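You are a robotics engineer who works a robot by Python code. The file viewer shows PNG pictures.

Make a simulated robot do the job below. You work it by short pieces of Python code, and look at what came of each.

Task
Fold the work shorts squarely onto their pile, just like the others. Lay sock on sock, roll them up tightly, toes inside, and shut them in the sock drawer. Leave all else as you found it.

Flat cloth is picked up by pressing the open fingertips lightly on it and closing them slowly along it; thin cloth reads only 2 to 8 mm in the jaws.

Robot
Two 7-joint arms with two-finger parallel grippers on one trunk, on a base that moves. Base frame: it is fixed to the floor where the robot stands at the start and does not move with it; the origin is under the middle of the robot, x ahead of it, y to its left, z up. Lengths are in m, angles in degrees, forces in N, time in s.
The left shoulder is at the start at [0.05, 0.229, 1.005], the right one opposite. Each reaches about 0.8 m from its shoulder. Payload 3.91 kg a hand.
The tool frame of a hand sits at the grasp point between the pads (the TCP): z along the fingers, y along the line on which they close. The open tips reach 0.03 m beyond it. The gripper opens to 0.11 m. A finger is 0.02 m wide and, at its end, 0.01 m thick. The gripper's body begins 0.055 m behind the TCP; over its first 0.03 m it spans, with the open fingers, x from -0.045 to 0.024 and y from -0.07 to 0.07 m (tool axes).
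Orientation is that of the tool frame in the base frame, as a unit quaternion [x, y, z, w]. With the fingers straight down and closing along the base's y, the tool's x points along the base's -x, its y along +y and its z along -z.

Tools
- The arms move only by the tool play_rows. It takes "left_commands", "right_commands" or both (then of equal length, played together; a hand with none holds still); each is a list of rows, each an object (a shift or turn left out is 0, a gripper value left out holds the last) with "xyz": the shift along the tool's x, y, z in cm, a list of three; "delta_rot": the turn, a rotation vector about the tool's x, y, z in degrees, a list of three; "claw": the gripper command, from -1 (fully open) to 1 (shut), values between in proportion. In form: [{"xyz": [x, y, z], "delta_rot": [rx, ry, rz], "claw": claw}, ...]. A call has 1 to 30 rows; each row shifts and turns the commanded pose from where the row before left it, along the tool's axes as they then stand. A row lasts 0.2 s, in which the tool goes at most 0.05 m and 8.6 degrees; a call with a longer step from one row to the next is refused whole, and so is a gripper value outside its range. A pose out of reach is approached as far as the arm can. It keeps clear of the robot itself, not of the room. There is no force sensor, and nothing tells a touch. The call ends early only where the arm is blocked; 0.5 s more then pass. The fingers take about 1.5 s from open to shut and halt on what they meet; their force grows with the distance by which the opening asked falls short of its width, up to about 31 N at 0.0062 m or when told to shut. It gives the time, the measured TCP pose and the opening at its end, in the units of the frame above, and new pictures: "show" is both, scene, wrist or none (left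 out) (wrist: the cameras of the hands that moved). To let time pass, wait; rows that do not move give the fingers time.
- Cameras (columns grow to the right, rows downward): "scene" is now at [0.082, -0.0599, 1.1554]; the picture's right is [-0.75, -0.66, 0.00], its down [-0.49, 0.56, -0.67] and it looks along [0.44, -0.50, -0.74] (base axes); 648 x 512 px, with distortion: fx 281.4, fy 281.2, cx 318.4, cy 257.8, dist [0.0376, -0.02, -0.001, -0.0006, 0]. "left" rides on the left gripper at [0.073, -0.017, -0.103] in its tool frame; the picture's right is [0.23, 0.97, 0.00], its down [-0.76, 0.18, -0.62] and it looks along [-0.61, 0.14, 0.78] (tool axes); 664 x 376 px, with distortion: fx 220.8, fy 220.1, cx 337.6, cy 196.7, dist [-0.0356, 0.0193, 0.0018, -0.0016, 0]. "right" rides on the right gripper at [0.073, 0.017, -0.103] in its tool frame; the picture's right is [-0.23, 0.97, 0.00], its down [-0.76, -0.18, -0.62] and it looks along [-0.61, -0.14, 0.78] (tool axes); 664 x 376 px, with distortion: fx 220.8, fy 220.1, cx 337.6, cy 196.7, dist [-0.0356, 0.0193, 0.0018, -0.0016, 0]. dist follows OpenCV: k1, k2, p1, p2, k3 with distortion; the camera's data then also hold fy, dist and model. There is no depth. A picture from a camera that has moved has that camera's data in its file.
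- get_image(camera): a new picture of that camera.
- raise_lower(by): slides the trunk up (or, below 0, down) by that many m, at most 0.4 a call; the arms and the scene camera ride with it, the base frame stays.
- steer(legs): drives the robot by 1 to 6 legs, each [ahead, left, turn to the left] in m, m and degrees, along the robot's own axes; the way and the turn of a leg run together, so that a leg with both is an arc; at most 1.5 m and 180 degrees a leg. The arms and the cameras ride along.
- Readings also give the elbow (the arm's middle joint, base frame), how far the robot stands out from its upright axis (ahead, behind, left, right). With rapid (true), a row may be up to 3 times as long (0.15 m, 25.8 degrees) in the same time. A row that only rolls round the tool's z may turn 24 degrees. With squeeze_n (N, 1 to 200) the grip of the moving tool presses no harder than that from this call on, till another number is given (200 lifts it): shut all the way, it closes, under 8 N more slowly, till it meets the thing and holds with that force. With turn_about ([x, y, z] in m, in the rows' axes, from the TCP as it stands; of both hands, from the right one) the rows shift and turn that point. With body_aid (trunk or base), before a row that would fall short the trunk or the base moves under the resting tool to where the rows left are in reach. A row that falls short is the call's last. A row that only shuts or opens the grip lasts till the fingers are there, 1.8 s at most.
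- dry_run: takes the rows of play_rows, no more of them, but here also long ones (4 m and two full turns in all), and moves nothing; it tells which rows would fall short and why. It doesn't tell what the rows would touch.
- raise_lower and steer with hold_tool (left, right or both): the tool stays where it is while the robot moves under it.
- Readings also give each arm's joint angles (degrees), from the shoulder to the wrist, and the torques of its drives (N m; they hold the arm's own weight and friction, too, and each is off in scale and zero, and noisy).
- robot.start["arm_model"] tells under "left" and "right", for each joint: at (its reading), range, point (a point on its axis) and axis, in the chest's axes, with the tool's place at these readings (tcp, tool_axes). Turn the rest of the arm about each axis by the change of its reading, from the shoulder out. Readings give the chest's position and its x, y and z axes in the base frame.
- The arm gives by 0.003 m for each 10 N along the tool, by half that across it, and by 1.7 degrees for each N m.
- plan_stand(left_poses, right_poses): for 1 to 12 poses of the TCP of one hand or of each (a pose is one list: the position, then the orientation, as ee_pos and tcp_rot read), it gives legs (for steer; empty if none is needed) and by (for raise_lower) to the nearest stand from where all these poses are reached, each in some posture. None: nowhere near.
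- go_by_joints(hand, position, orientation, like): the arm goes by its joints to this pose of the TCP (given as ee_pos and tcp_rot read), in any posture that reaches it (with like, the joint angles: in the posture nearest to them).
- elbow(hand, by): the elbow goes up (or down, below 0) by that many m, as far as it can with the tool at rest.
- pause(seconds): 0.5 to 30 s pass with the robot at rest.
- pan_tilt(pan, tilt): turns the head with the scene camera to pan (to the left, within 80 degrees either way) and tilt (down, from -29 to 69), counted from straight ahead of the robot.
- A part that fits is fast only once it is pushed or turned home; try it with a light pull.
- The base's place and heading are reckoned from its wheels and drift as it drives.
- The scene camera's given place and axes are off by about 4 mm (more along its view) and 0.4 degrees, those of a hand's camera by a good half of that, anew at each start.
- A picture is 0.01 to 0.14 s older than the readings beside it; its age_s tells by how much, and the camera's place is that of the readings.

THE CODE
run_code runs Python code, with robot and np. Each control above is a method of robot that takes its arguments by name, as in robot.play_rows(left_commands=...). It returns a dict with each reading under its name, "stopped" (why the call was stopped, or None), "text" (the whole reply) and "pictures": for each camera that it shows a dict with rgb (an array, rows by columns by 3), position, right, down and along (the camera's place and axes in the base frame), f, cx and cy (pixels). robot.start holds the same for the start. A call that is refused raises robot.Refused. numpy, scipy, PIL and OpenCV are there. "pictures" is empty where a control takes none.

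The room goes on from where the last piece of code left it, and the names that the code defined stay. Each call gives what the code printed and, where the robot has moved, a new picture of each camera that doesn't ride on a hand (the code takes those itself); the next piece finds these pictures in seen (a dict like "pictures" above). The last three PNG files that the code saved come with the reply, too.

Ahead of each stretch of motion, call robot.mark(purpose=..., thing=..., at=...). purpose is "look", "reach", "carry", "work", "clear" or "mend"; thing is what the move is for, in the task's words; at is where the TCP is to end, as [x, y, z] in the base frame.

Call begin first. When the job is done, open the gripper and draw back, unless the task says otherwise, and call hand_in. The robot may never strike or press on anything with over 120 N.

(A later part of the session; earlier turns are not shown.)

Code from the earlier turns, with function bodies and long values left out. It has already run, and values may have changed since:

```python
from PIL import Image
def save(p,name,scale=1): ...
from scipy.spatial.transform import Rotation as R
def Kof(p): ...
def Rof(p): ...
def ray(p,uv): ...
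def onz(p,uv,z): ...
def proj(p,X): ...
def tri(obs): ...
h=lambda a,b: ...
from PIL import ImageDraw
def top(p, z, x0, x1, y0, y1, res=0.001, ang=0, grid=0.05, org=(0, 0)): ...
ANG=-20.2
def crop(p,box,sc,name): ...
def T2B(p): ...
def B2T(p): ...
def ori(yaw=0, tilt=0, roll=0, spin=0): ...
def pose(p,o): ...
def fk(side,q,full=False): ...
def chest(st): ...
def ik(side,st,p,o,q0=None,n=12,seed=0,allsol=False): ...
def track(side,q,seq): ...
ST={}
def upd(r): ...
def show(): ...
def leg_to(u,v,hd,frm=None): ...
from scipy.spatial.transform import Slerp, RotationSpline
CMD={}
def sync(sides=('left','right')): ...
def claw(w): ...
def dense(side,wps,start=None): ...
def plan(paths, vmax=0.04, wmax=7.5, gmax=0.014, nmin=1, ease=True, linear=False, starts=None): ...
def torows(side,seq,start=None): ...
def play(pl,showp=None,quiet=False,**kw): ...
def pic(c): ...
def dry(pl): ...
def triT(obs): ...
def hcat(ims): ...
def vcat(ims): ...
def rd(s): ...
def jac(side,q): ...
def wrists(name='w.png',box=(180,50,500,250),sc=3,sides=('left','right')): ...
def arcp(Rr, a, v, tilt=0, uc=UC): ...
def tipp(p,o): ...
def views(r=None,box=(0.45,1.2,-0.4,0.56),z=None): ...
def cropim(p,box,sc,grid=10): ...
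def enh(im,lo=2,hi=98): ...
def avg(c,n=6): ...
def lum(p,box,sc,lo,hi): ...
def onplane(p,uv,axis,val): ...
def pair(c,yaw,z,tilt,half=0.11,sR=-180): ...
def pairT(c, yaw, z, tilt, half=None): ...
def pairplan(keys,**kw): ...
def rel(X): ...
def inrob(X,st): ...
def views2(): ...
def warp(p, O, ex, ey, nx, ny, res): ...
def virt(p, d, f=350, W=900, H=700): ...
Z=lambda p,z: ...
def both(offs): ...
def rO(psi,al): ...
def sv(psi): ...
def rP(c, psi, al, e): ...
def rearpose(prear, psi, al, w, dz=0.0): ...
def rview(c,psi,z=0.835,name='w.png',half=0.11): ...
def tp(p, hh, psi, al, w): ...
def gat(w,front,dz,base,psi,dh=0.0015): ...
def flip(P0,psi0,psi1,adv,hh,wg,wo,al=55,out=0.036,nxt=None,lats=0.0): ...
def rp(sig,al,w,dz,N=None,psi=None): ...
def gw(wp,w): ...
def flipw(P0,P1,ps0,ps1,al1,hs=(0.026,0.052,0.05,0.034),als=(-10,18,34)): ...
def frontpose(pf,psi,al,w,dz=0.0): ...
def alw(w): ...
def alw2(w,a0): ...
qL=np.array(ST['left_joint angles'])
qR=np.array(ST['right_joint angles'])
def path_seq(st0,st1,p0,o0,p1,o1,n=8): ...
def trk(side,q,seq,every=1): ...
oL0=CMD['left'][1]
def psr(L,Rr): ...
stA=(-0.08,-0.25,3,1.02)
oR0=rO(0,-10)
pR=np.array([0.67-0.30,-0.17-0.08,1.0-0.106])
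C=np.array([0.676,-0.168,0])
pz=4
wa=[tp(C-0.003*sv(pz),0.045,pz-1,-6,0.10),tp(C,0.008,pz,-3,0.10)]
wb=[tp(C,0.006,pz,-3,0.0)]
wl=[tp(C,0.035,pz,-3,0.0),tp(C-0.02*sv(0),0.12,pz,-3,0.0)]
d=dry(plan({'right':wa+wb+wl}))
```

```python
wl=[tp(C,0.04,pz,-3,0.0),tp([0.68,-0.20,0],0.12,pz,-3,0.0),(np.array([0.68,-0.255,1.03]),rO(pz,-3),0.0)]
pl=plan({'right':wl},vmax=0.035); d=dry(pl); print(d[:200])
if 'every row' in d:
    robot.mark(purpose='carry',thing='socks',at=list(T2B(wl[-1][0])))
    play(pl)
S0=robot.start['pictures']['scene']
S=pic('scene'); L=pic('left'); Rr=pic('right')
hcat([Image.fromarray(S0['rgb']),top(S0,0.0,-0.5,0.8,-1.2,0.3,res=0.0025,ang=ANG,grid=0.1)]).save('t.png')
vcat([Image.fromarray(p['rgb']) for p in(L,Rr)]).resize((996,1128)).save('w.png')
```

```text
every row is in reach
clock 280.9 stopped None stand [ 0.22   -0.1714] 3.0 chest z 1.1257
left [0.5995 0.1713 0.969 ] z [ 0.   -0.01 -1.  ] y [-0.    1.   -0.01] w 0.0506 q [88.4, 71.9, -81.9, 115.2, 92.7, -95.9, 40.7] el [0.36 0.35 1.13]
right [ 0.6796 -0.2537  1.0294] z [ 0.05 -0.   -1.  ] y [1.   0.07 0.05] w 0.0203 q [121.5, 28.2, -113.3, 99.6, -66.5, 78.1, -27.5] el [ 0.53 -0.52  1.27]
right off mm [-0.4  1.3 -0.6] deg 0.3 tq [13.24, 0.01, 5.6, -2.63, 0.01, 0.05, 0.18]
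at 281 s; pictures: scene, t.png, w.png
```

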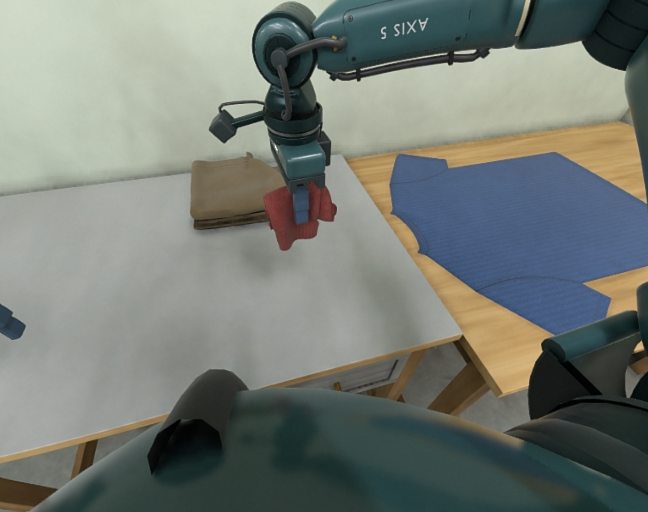

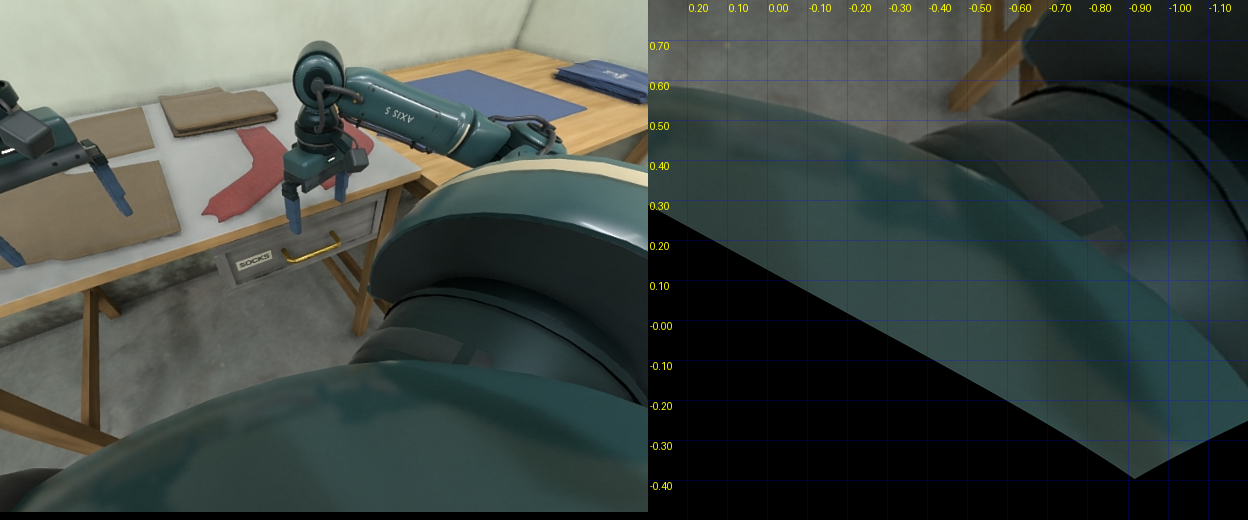

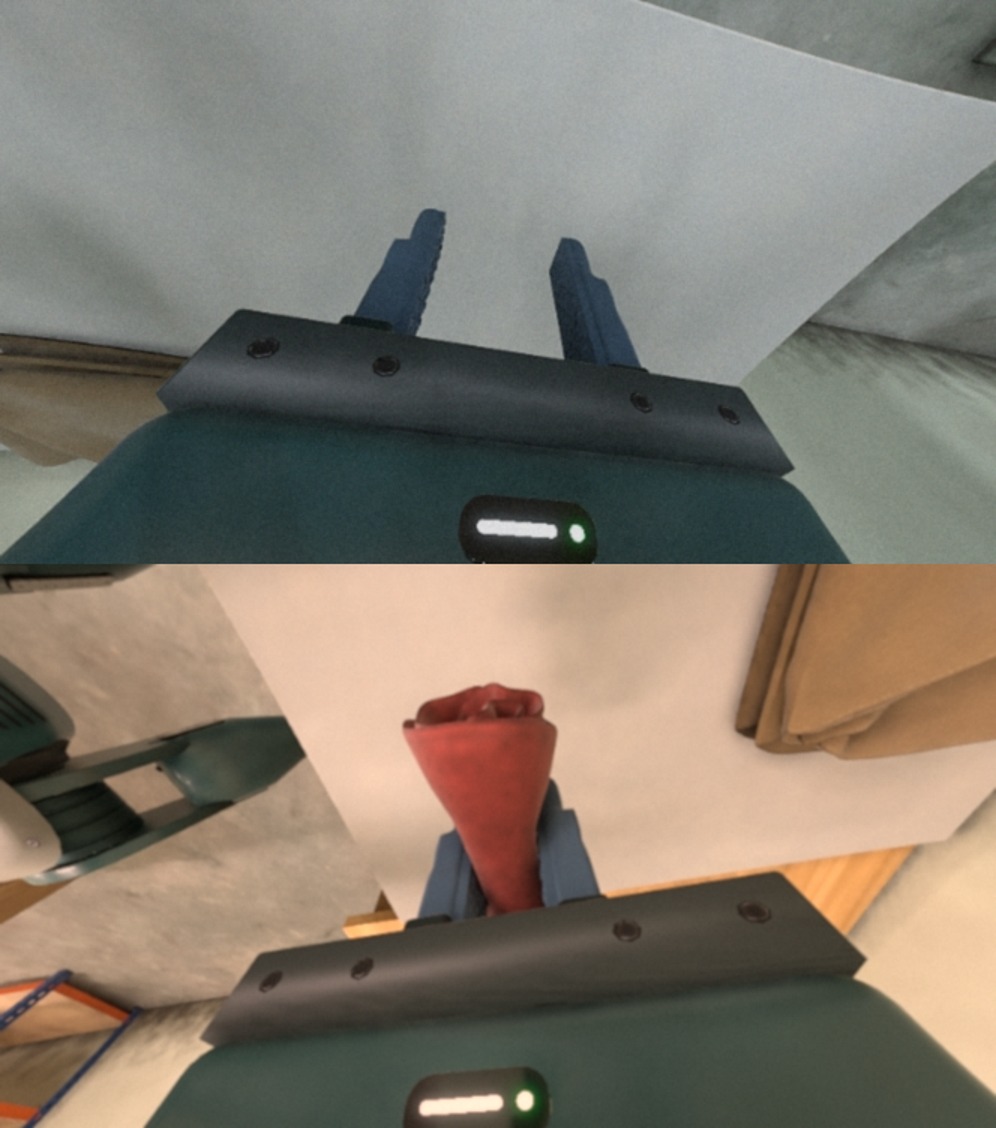

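```python
robot.mark(purpose='carry',thing='socks',at=list(T2B([0.37,-0.27,0.93])))
r=upd(robot.steer(legs=[[-0.31,0,0]])); print(r['stopped']); sync(); show()
if not r['stopped']:
    robot.mark(purpose='reach',thing='sock drawer',at=list(T2B(B2T(ST['left_ee_pos'])-np.array([0,0,0.10]))))
    r=upd(robot.raise_lower(by=-0.10)); print(r['stopped']); sync(); show()
S=avg('scene',4); L=avg('left',2); Rr=avg('right',2)
save(S,'s.png',2); vcat([Image.fromarray(p['rgb']) for p in(L,Rr)]).resize((996,1128)).save('w.png')
```

```text
None
clock 283.9 stopped None stand [-0.0839 -0.1913] 2.7 chest z 1.126
left [0.2914 0.1565 0.9689] z [ 0.   -0.01 -1.  ] y [-0.    1.   -0.01] w 0.0506 q [88.4, 71.9, -81.9, 115.2, 92.7, -95.9, 40.7] el [0.05 0.34 1.13]
right [ 0.3723 -0.2684  1.029 ] z [ 0.05 -0.   -1.  ] y [1.   0.07 0.05] w 0.0203 q [121.4, 28.1, -113.3, 99.5, -66.5, 78.0, -27.4] el [ 0.23 -0.53  1.27]
None
clock 285.8 stopped None stand [-0.0915 -0.189 ] 2.7 chest z 1.026
left [0.2911 0.1564 0.8695] z [ 0.   -0.01 -1.  ] y [-0.    1.   -0.01] w 0.0506 q [88.2, 71.8, -81.5, 115.2, 92.6, -96.0, 40.7] el [0.05 0.34 1.02]
right [ 0.3717 -0.2682  0.9297] z [ 0.05 -0.   -1.  ] y [1.   0.07 0.05] w 0.0203 q [121.5, 28.0, -113.3, 99.5, -66.5, 78.0, -27.4] el [ 0.23 -0.53  1.17]
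at 286 s; pictures: scene, s.png, w.png
```

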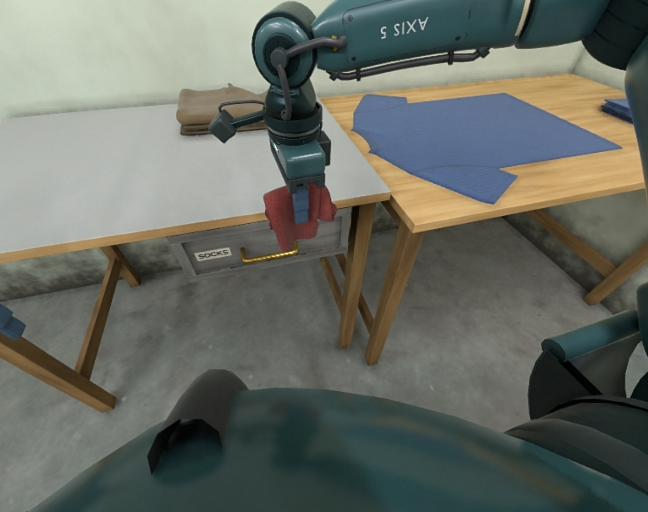

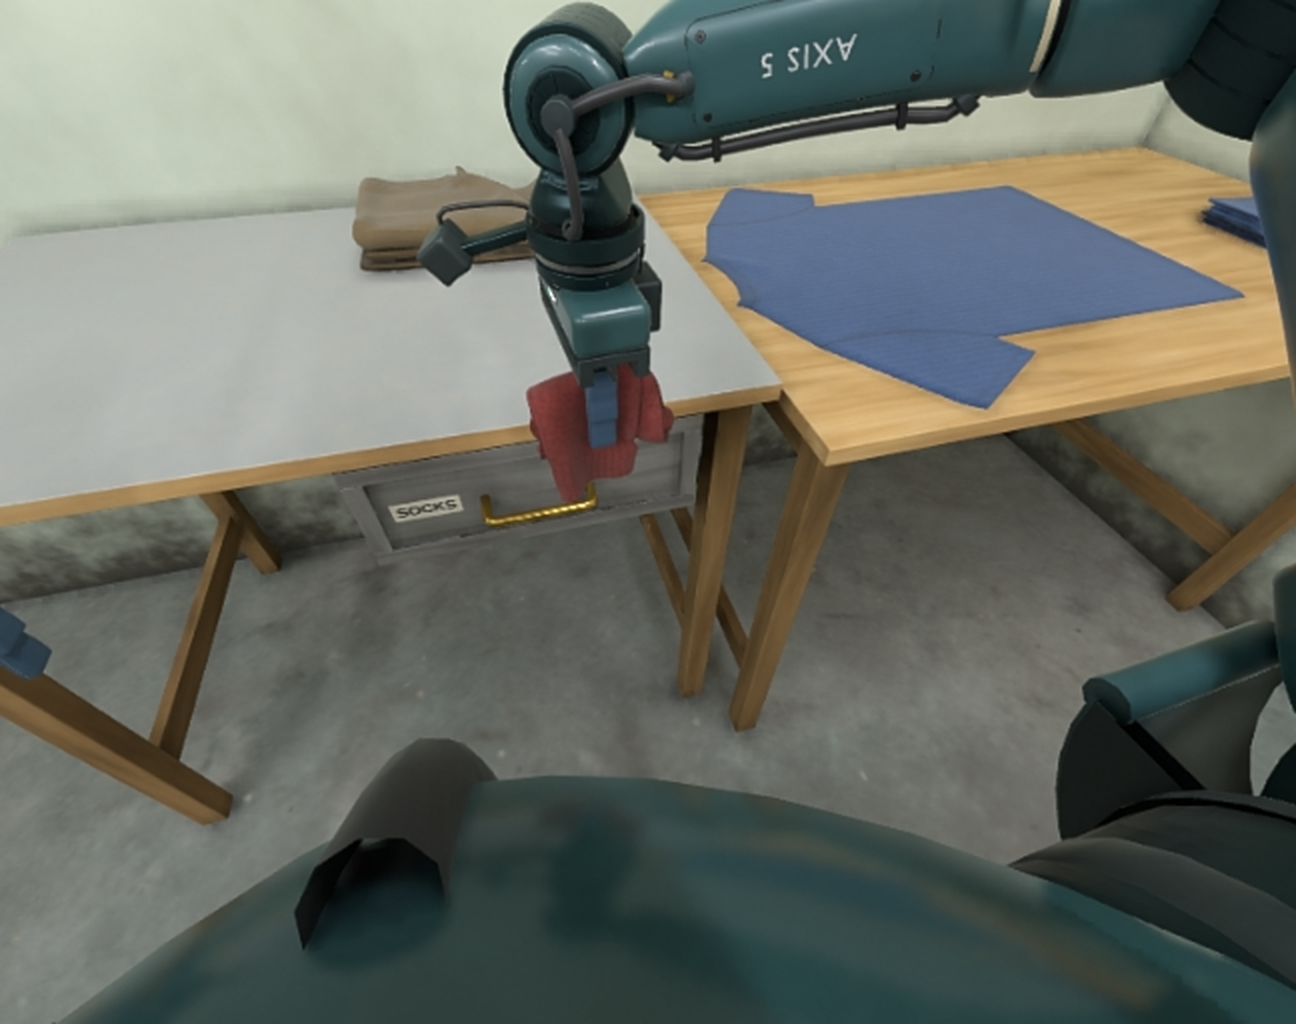

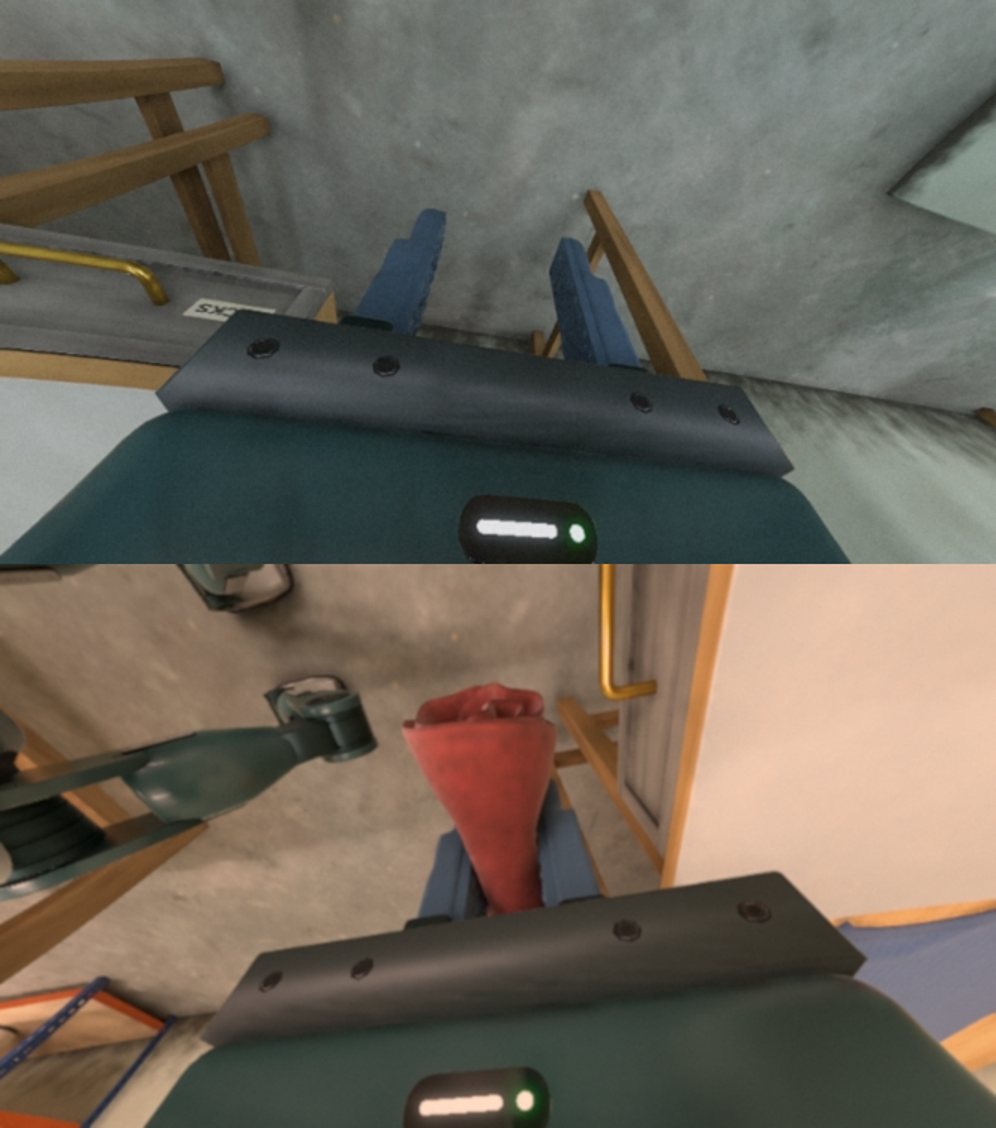

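```python
k=1.5
def w15(a,b): return ((a+0.5)/k-0.5,(b+0.5)/k-0.5)
print('right corner',triT([(S,h(593,504)),(Rr,w15(608,692-564))]))
print('left corner',triT([(S,h(490,521)),(L,w15(142,271))]))
print('left foot',triT([(S,h(485,497)),(L,w15(160,299))]))
print('right foot',triT([(Rr,w15(653,688-564)),(L,w15(12,279))]))
hcat([cropim(S,(150,190,400,300),4,0)]).save('a.png')
hcat([top(Rr,0.721,0.38,0.56,-0.48,-0.1,res=0.0005,ang=ANG,grid=0.02),top(S,0.721,0.38,0.56,-0.48,-0.1,res=0.0005,ang=ANG,grid=0.02)]).save('t.png')
top(S,0.821,0.38,0.9,-0.7,0.4,res=0.001,ang=ANG,grid=0.05).save('s.png')
```

```text
right corner (array([ 0.4807, -0.2767,  0.7022]), array([1.1, 1.1]))
left corner (array([ 0.4706, -0.16  ,  0.7153]), array([1., 1.]))
left foot (array([ 0.5069, -0.158 ,  0.7163]), array([2.5, 2.5]))
right foot (array([ 0.5139, -0.2776,  0.7133]), array([4.1, 4.1]))
at 286 s; pictures: a.png, t.png, s.png
```

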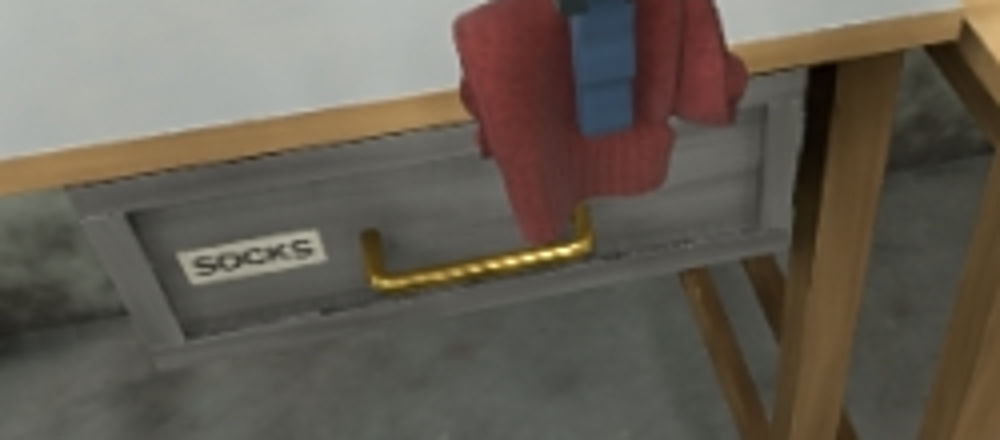

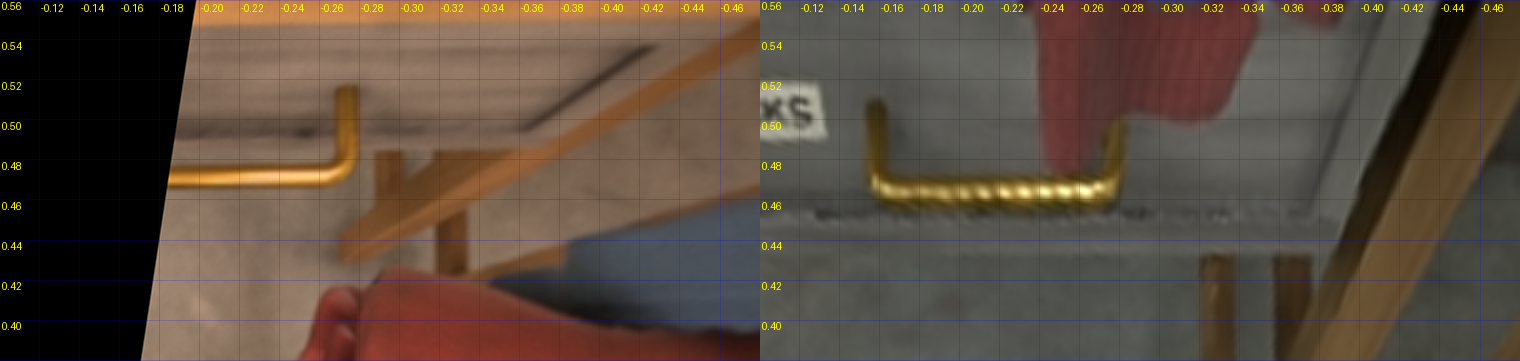

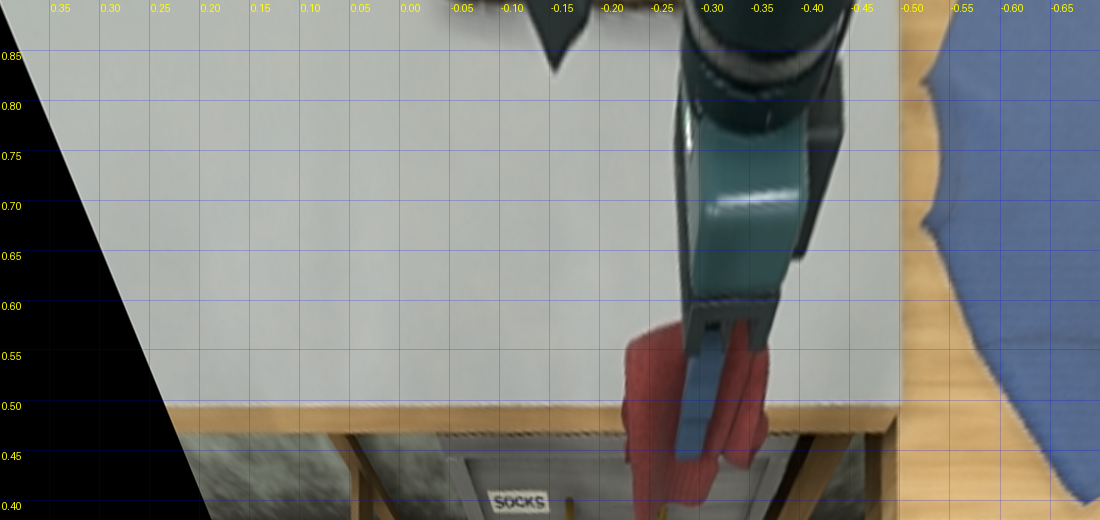

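```python
oH=ori(tilt=74,roll=-20,spin=-90); zH=B2T(oH.apply([0,0,1])); print(zH,B2T(oH.apply([0,1,0])))
HB=np.array([0.470,-0.212,0.716]); G=HB-0.012*zH
o0=CMD['left'][1]; sl=Slerp([0,1],R.concatenate([o0,oH]))
wa=[(np.array([0.335,-0.03,0.785]),sl(0.62),0.05),(G-0.06*zH,oH,0.05)]
full=wa+[(G,oH,0.05),(G-np.array([0.25,0,0]),oH,0.05)]
d=dry(plan({'left':full})); print(d[:600])
d=dry(plan({'left':wa+[(G,oH,0.05)]})); print(d[:300])
```

```text
[ 0.9033 -0.342  -0.259 ] [ 0.2756 -0.      0.9613]
left hand would fall short: row 19 (row 19: the arm would meet the robot's body; short by 0.015 m and 0.0 degrees; no clear posture reaches the last pose from here; it does with the base -0.071 m ahead and 0.071 to the left; it does with the tool turned by [9.0, 12.0, -1.0] degrees about the base axes; with body_aid the robot looks for a place from which the rows are in reach)
every row is in reach
at 286 s; pictures: scene
```

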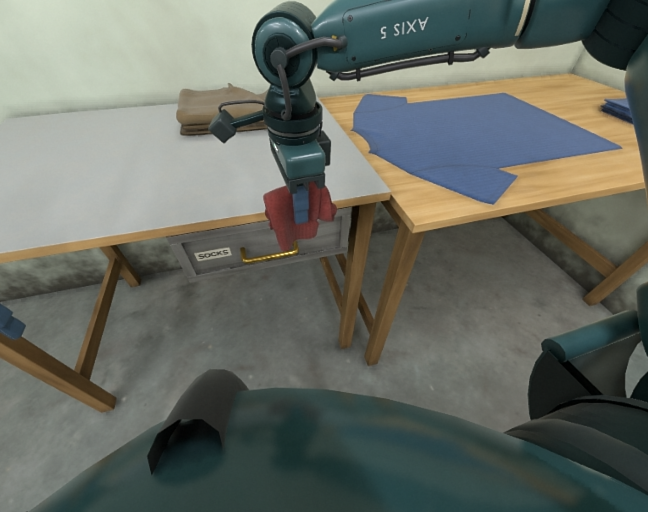

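```python
for tilt,gam in ((70,30),(65,30),(70,38),(62,35),(75,35)):
    oH=ori(tilt=tilt,roll=-gam,spin=-90); zH=B2T(oH.apply([0,0,1])); G=HB-0.012*zH
    sl=Slerp([0,1],R.concatenate([o0,oH]))
    wa=[(np.array([0.335,-0.02,0.79]),sl(0.62),0.05),(G-0.06*zH,oH,0.05)]
    for pull in (0.25,0.28):
        d=dry(plan({'left':wa+[(G,oH,0.05),(G-np.array([pull,0,0]),oH,0.05)]})); print(tilt,gam,pull,d[:130])
```

```text
70 30 0.25 every row is in reach
70 30 0.28 left hand would fall short: row 20 (row 20: the arm would meet the robot's body; short by 0.024 m and 0.0 degrees; no clear postur
65 30 0.25 every row is in reach
65 30 0.28 left hand would fall short: row 20 (row 20: the arm would meet the robot's body; short by 0.018 m and 0.0 degrees; no clear postur
70 38 0.25 every row is in reach
70 38 0.28 left hand would fall short: row 21 (row 21: the arm would meet the robot's body; short by 0.008 m and 0.0 degrees; no clear postur
62 35 0.25 every row is in reach
62 35 0.28 left hand would fall short: row 20 (row 20: the arm would meet the robot's body; short by 0.005 m and 0.0 degrees; no clear postur
75 35 0.25 every row is in reach
75 35 0.28 left hand would fall short: row 21 (row 21: the arm would meet the robot's body; short by 0.018 m and 0.0 degrees; no clear postur
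at 286 s; pictures: scene
```

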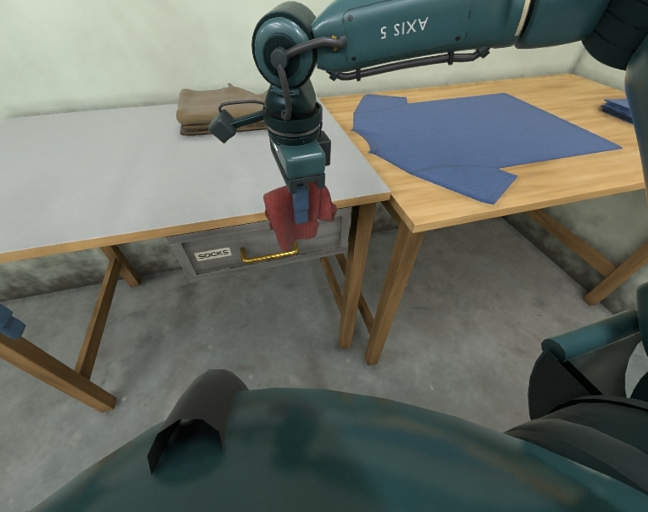

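```python
oH=ori(tilt=68,roll=-30,spin=-90); zH=B2T(oH.apply([0,0,1])); yH=B2T(oH.apply([0,1,0])); G=HB-0.013*zH
sl=Slerp([0,1],R.concatenate([o0,oH]))
wa=[(np.array([0.335,-0.02,0.79]),sl(0.62),0.044),(G-0.055*zH,oH,0.038)]
pl=plan({'left':wa}); d=dry(pl); print(d[:200])
if 'every row' in d:
    robot.mark(purpose='reach',thing='sock drawer',at=list(T2B(G)))
    play(pl)
    L=avg('left',4); S=avg('scene',3); Rr=avg('right',3)
    im=Image.fromarray(L['rgb']).resize((1328,752)); dr=ImageDraw.Draw(im)
    for v in np.linspace(-0.16,-0.277,8):
        x,y=proj(L,T2B([0.470,v,0.716]))[0]*2+0.5; dr.ellipse([x-3,y-3,x+3,y+3],outline='red')
    im.save('w.png'); Image.fromarray(Rr['rgb']).resize((1328,752)).save('a.png')
```

```text
every row is in reach
clock 289.9 stopped None stand [-0.0914 -0.1889] 2.7 chest z 1.0259
left [ 0.4153 -0.1784  0.7377] z [ 0.8  -0.5  -0.33] y [ 0.38 -0.    0.93] w 0.0378 q [67.0, 28.9, -106.4, 104.4, -20.5, -45.7, 21.2] el [0.2  0.19 0.91]
right [ 0.3716 -0.2683  0.9288] z [ 0.05 -0.   -1.  ] y [1.   0.07 0.05] w 0.0203 q [121.5, 28.0, -113.4, 99.5, -66.5, 78.0, -27.4] el [ 0.23 -0.53  1.17]
left off mm [-0.1 -0.4 -0.4] deg 0.2 tq [16.14, -2.2, 6.44, 4.13, -1.05, 0.02, -0.38]
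at 290 s; pictures: scene, w.png, a.png
```

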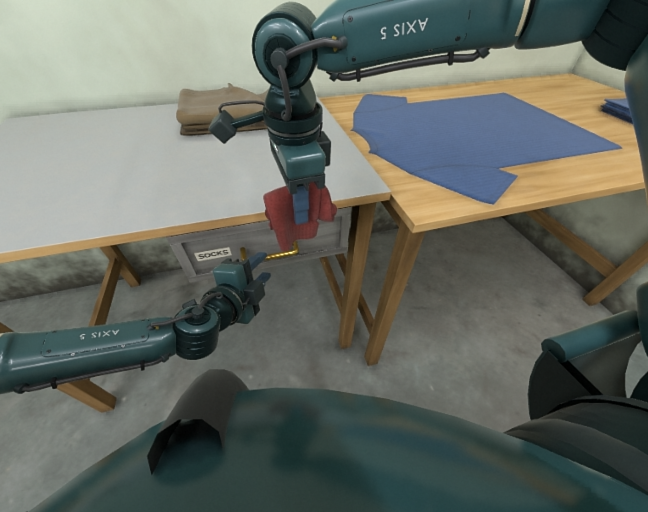

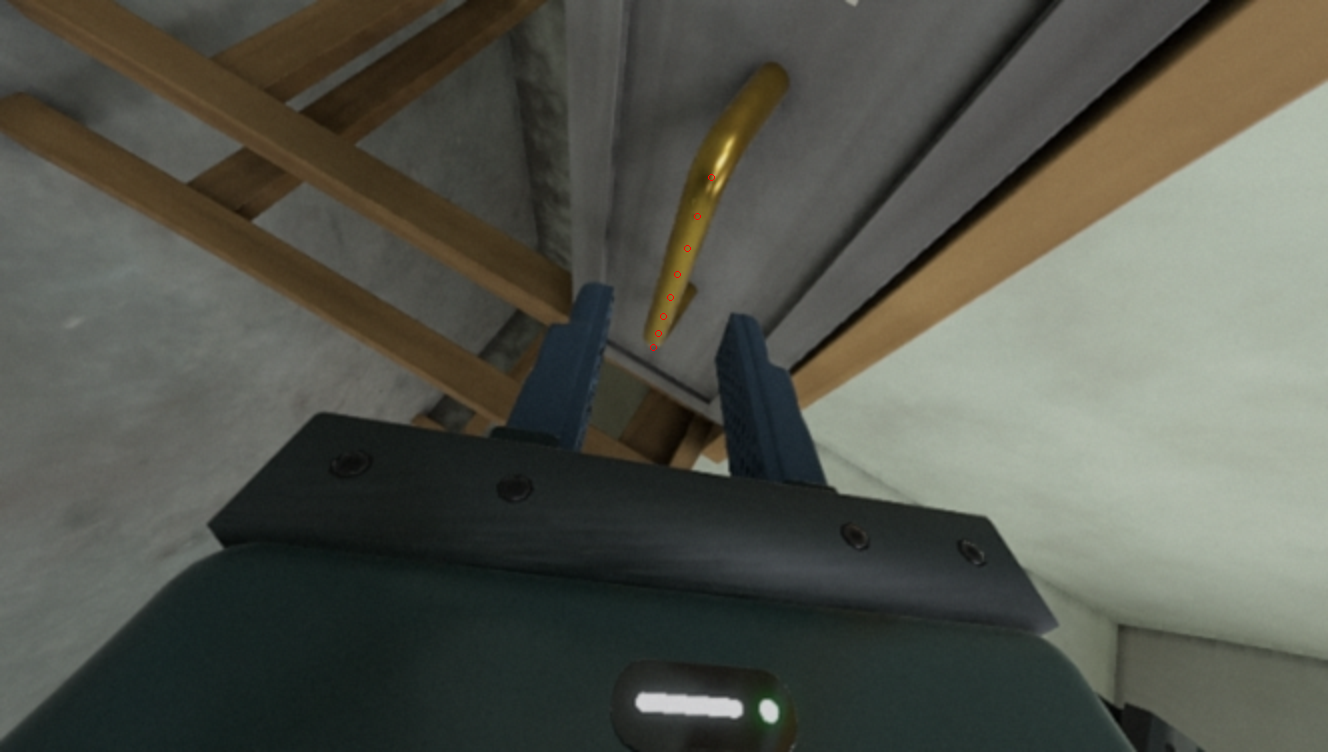

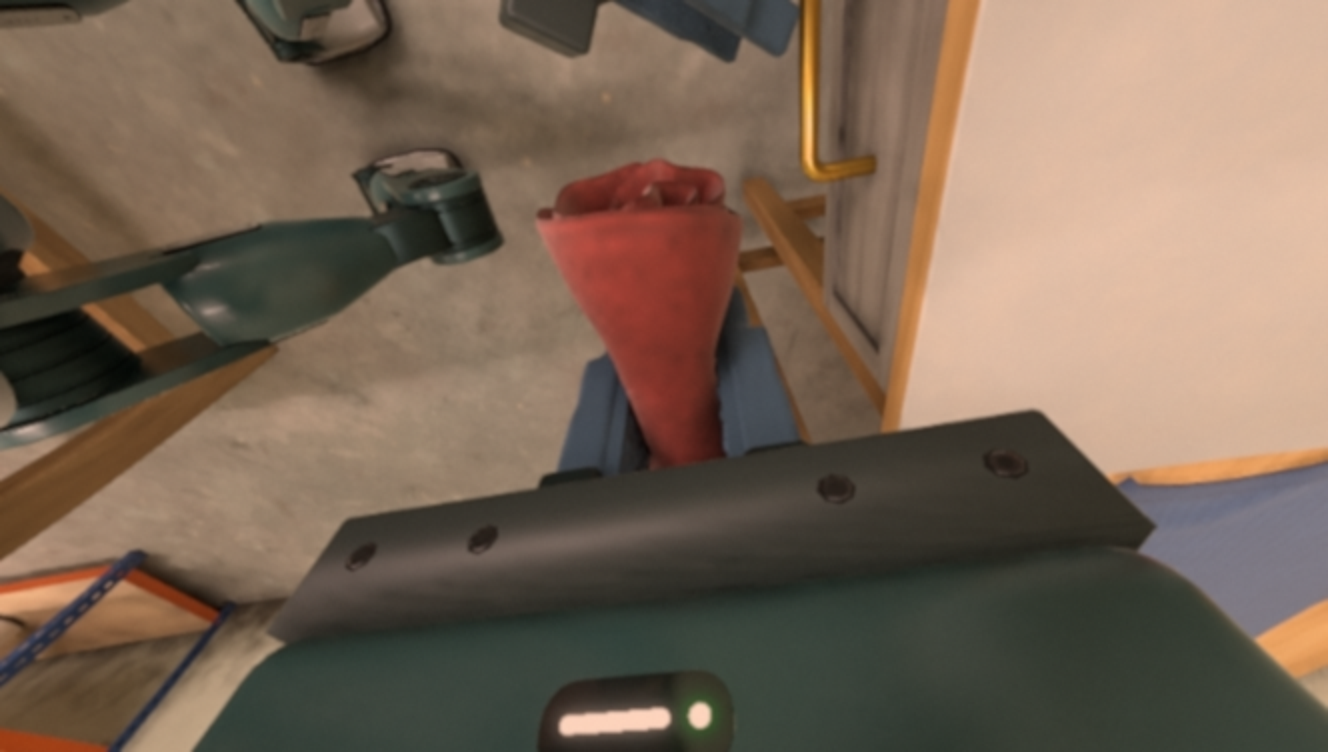

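```python
G=HB-0.013*zH-0.0005*yH
robot.mark(purpose='reach',thing='sock drawer',at=list(T2B(G)))
play(plan({'left':[(G,oH,0.034)]},vmax=0.02),quiet=True)
play({'left':[(G,oH,0.0)]})
print(ST['left_width'])
if 0.006<ST['left_width']<0.016:
    G0=B2T(ST['left_ee_pos']).copy(); CMD['left'][0]=CMD['left'][0]
    G2=G-np.array([0.20,0,0])
    robot.mark(purpose='work',thing='sock drawer',at=list(T2B(G2)))
    play(plan({'left':[(G2,oH,0.0)]},vmax=0.022))
S=avg('scene',3); L=avg('left',2); Rr=avg('right',3)
save(S,'s.png',2); vcat([Image.fromarray(p['rgb']) for p in(L,Rr)]).resize((996,1128)).save('w.png')
```

```text
clock 291.7 stopped None stand [-0.0914 -0.189 ] 2.7 chest z 1.0262
left [ 0.4602 -0.2051  0.7215] z [ 0.81 -0.5  -0.32] y [0.37 0.   0.93] w 0.0119 q [66.4, 21.0, -105.2, 90.5, -20.9, -39.8, 23.8] el [0.21 0.15 0.9 ]
right [ 0.3715 -0.2682  0.9288] z [ 0.05 -0.   -1.  ] y [1.   0.07 0.05] w 0.0203 q [121.4, 28.0, -113.4, 99.6, -66.6, 77.9, -27.4] el [ 0.23 -0.53  1.17]
left off mm [0.9 0.4 1.7] deg 0.3 tq [13.49, -2.2, 4.73, 3.1, -0.59, 0.04, -0.44]
0.0119
clock 294.3 stopped None stand [-0.0914 -0.1889] 2.7 chest z 1.0257
left [ 0.26   -0.2085  0.7211] z [ 0.81 -0.5  -0.32] y [0.37 0.   0.93] w 0.0119 q [54.4, 25.6, -113.2, 122.5, -32.3, -71.6, 16.6] el [0.17 0.17 0.85]
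right [ 0.3717 -0.2686  0.9287] z [ 0.05 -0.   -1.  ] y [1.   0.07 0.05] w 0.0203 q [121.5, 28.0, -113.4, 99.5, -66.5, 78.0, -27.4] el [ 0.23 -0.53  1.17]
left off mm [ 0.6 -3.   1.3] deg 0.3 tq [9.38, 0.97, 2.96, 5.32, -0.8, -0.59, -0.38]
at 294 s; pictures: scene, s.png, w.png
```

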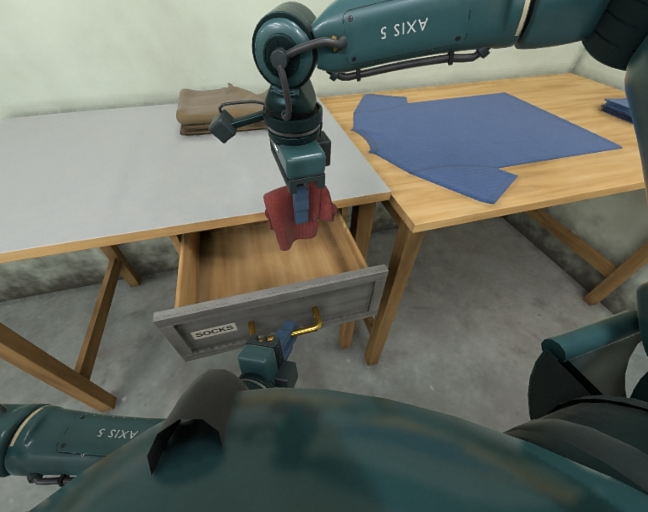

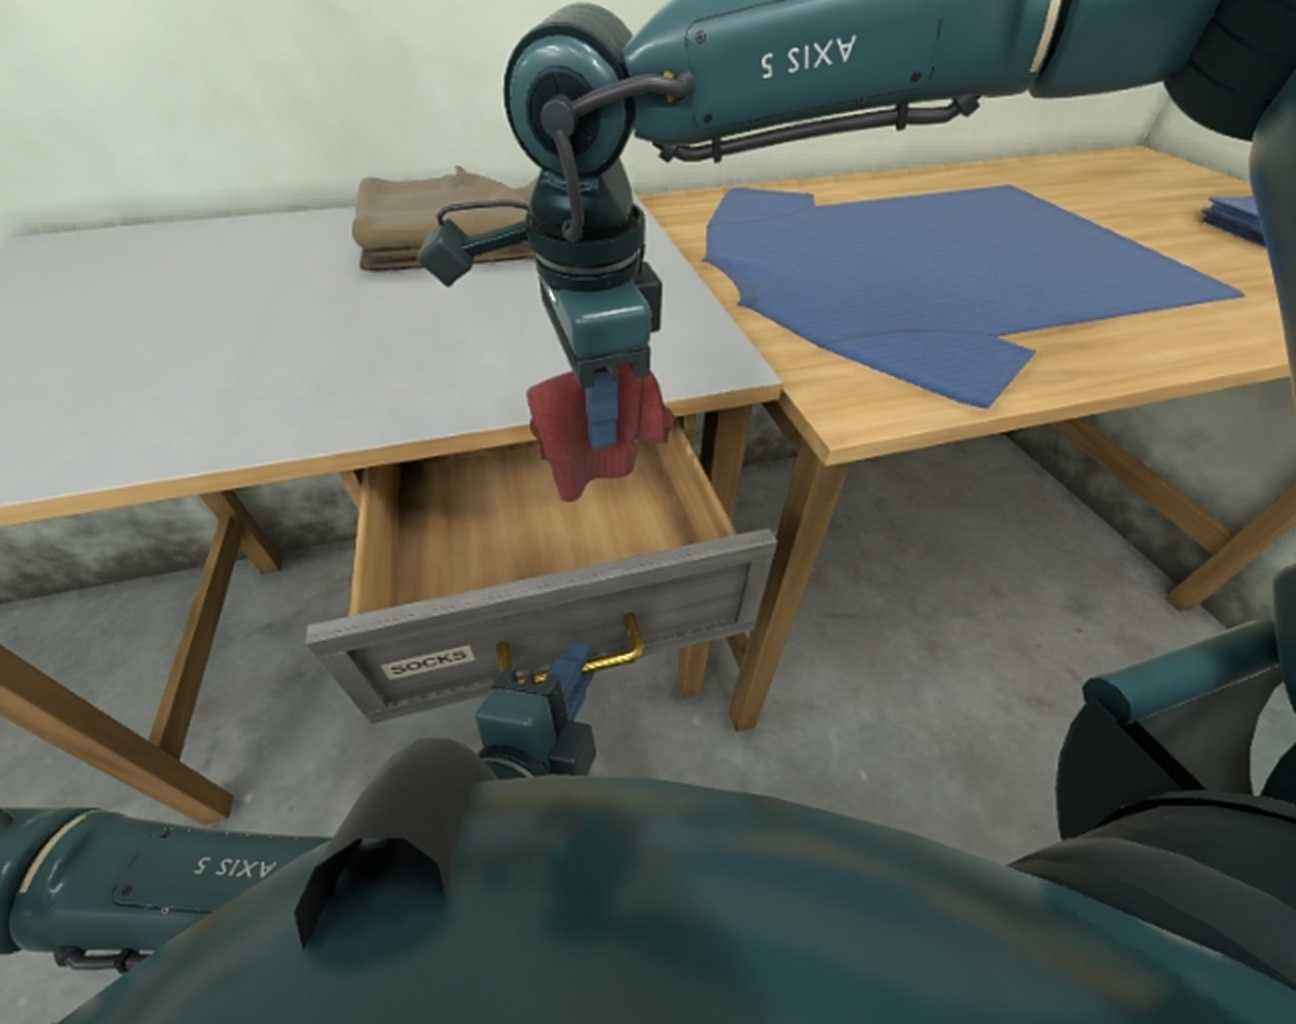

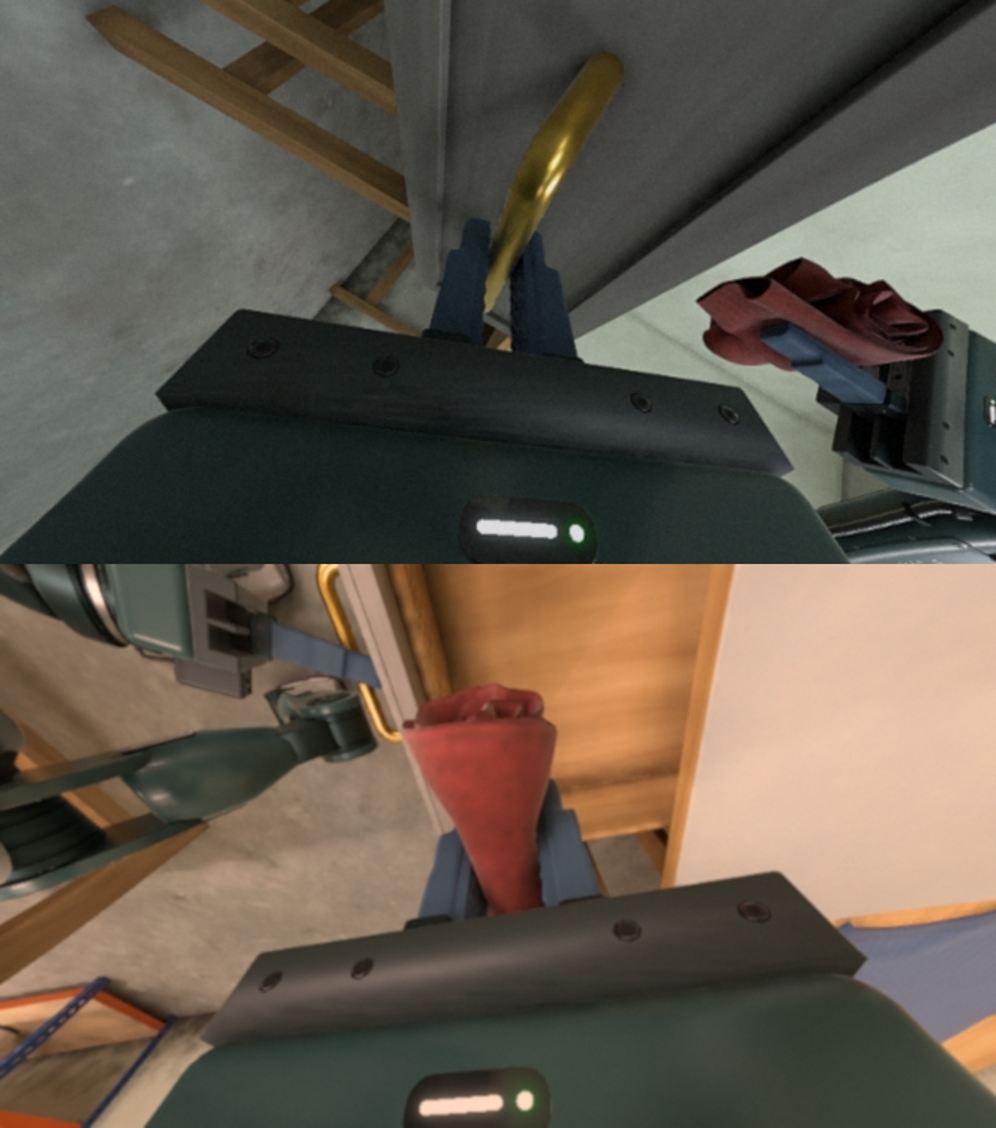

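```python
S1,R1,L1=S,Rr,L
DIR=np.array([1,0.0165,0]); G=G+np.array([0,0.0003,0.001])
G3=G-0.248*DIR
pl=plan({'left':[(G3,oH,0.0)]},vmax=0.018); d=dry(pl); print(d[:200])
if 'every row' in d:
    robot.mark(purpose='work',thing='sock drawer',at=list(T2B(G3)))
    play(pl)
S=avg('scene',5); L=avg('left',4); Rr=avg('right',5)
cropim(S,(130,180,420,400),4,0).save('s.png')
Image.fromarray(Rr['rgb']).resize((1328,752),Image.BICUBIC).save('w.png')
c=B2T(L['position']); Image.fromarray(np.array(virt(L,np.array([0.37,-0.26,0.91])-c,f=900,W=800,H=700))).save('a.png'); print(c)
```

```text
every row is in reach
clock 295.3 stopped None stand [-0.0914 -0.1889] 2.7 chest z 1.0256
left [ 0.2117 -0.2093  0.7209] z [ 0.81 -0.5  -0.32] y [0.37 0.   0.93] w 0.0117 q [49.7, 24.2, -116.5, 126.7, -37.6, -79.2, 14.3] el [0.16 0.16 0.83]
right [ 0.3715 -0.268   0.9289] z [ 0.05 -0.   -1.  ] y [1.   0.07 0.05] w 0.0203 q [121.5, 28.0, -113.4, 99.5, -66.5, 78.0, -27.4] el [ 0.23 -0.53  1.17]
left off mm [0.3 0.  0.1] deg 0.6 tq [6.08, -2.35, 2.16, 5.82, -0.68, 0.27, -0.23]
[ 0.1556 -0.0942  0.7243]
at 295 s; pictures: scene, s.png, w.png, a.png
```

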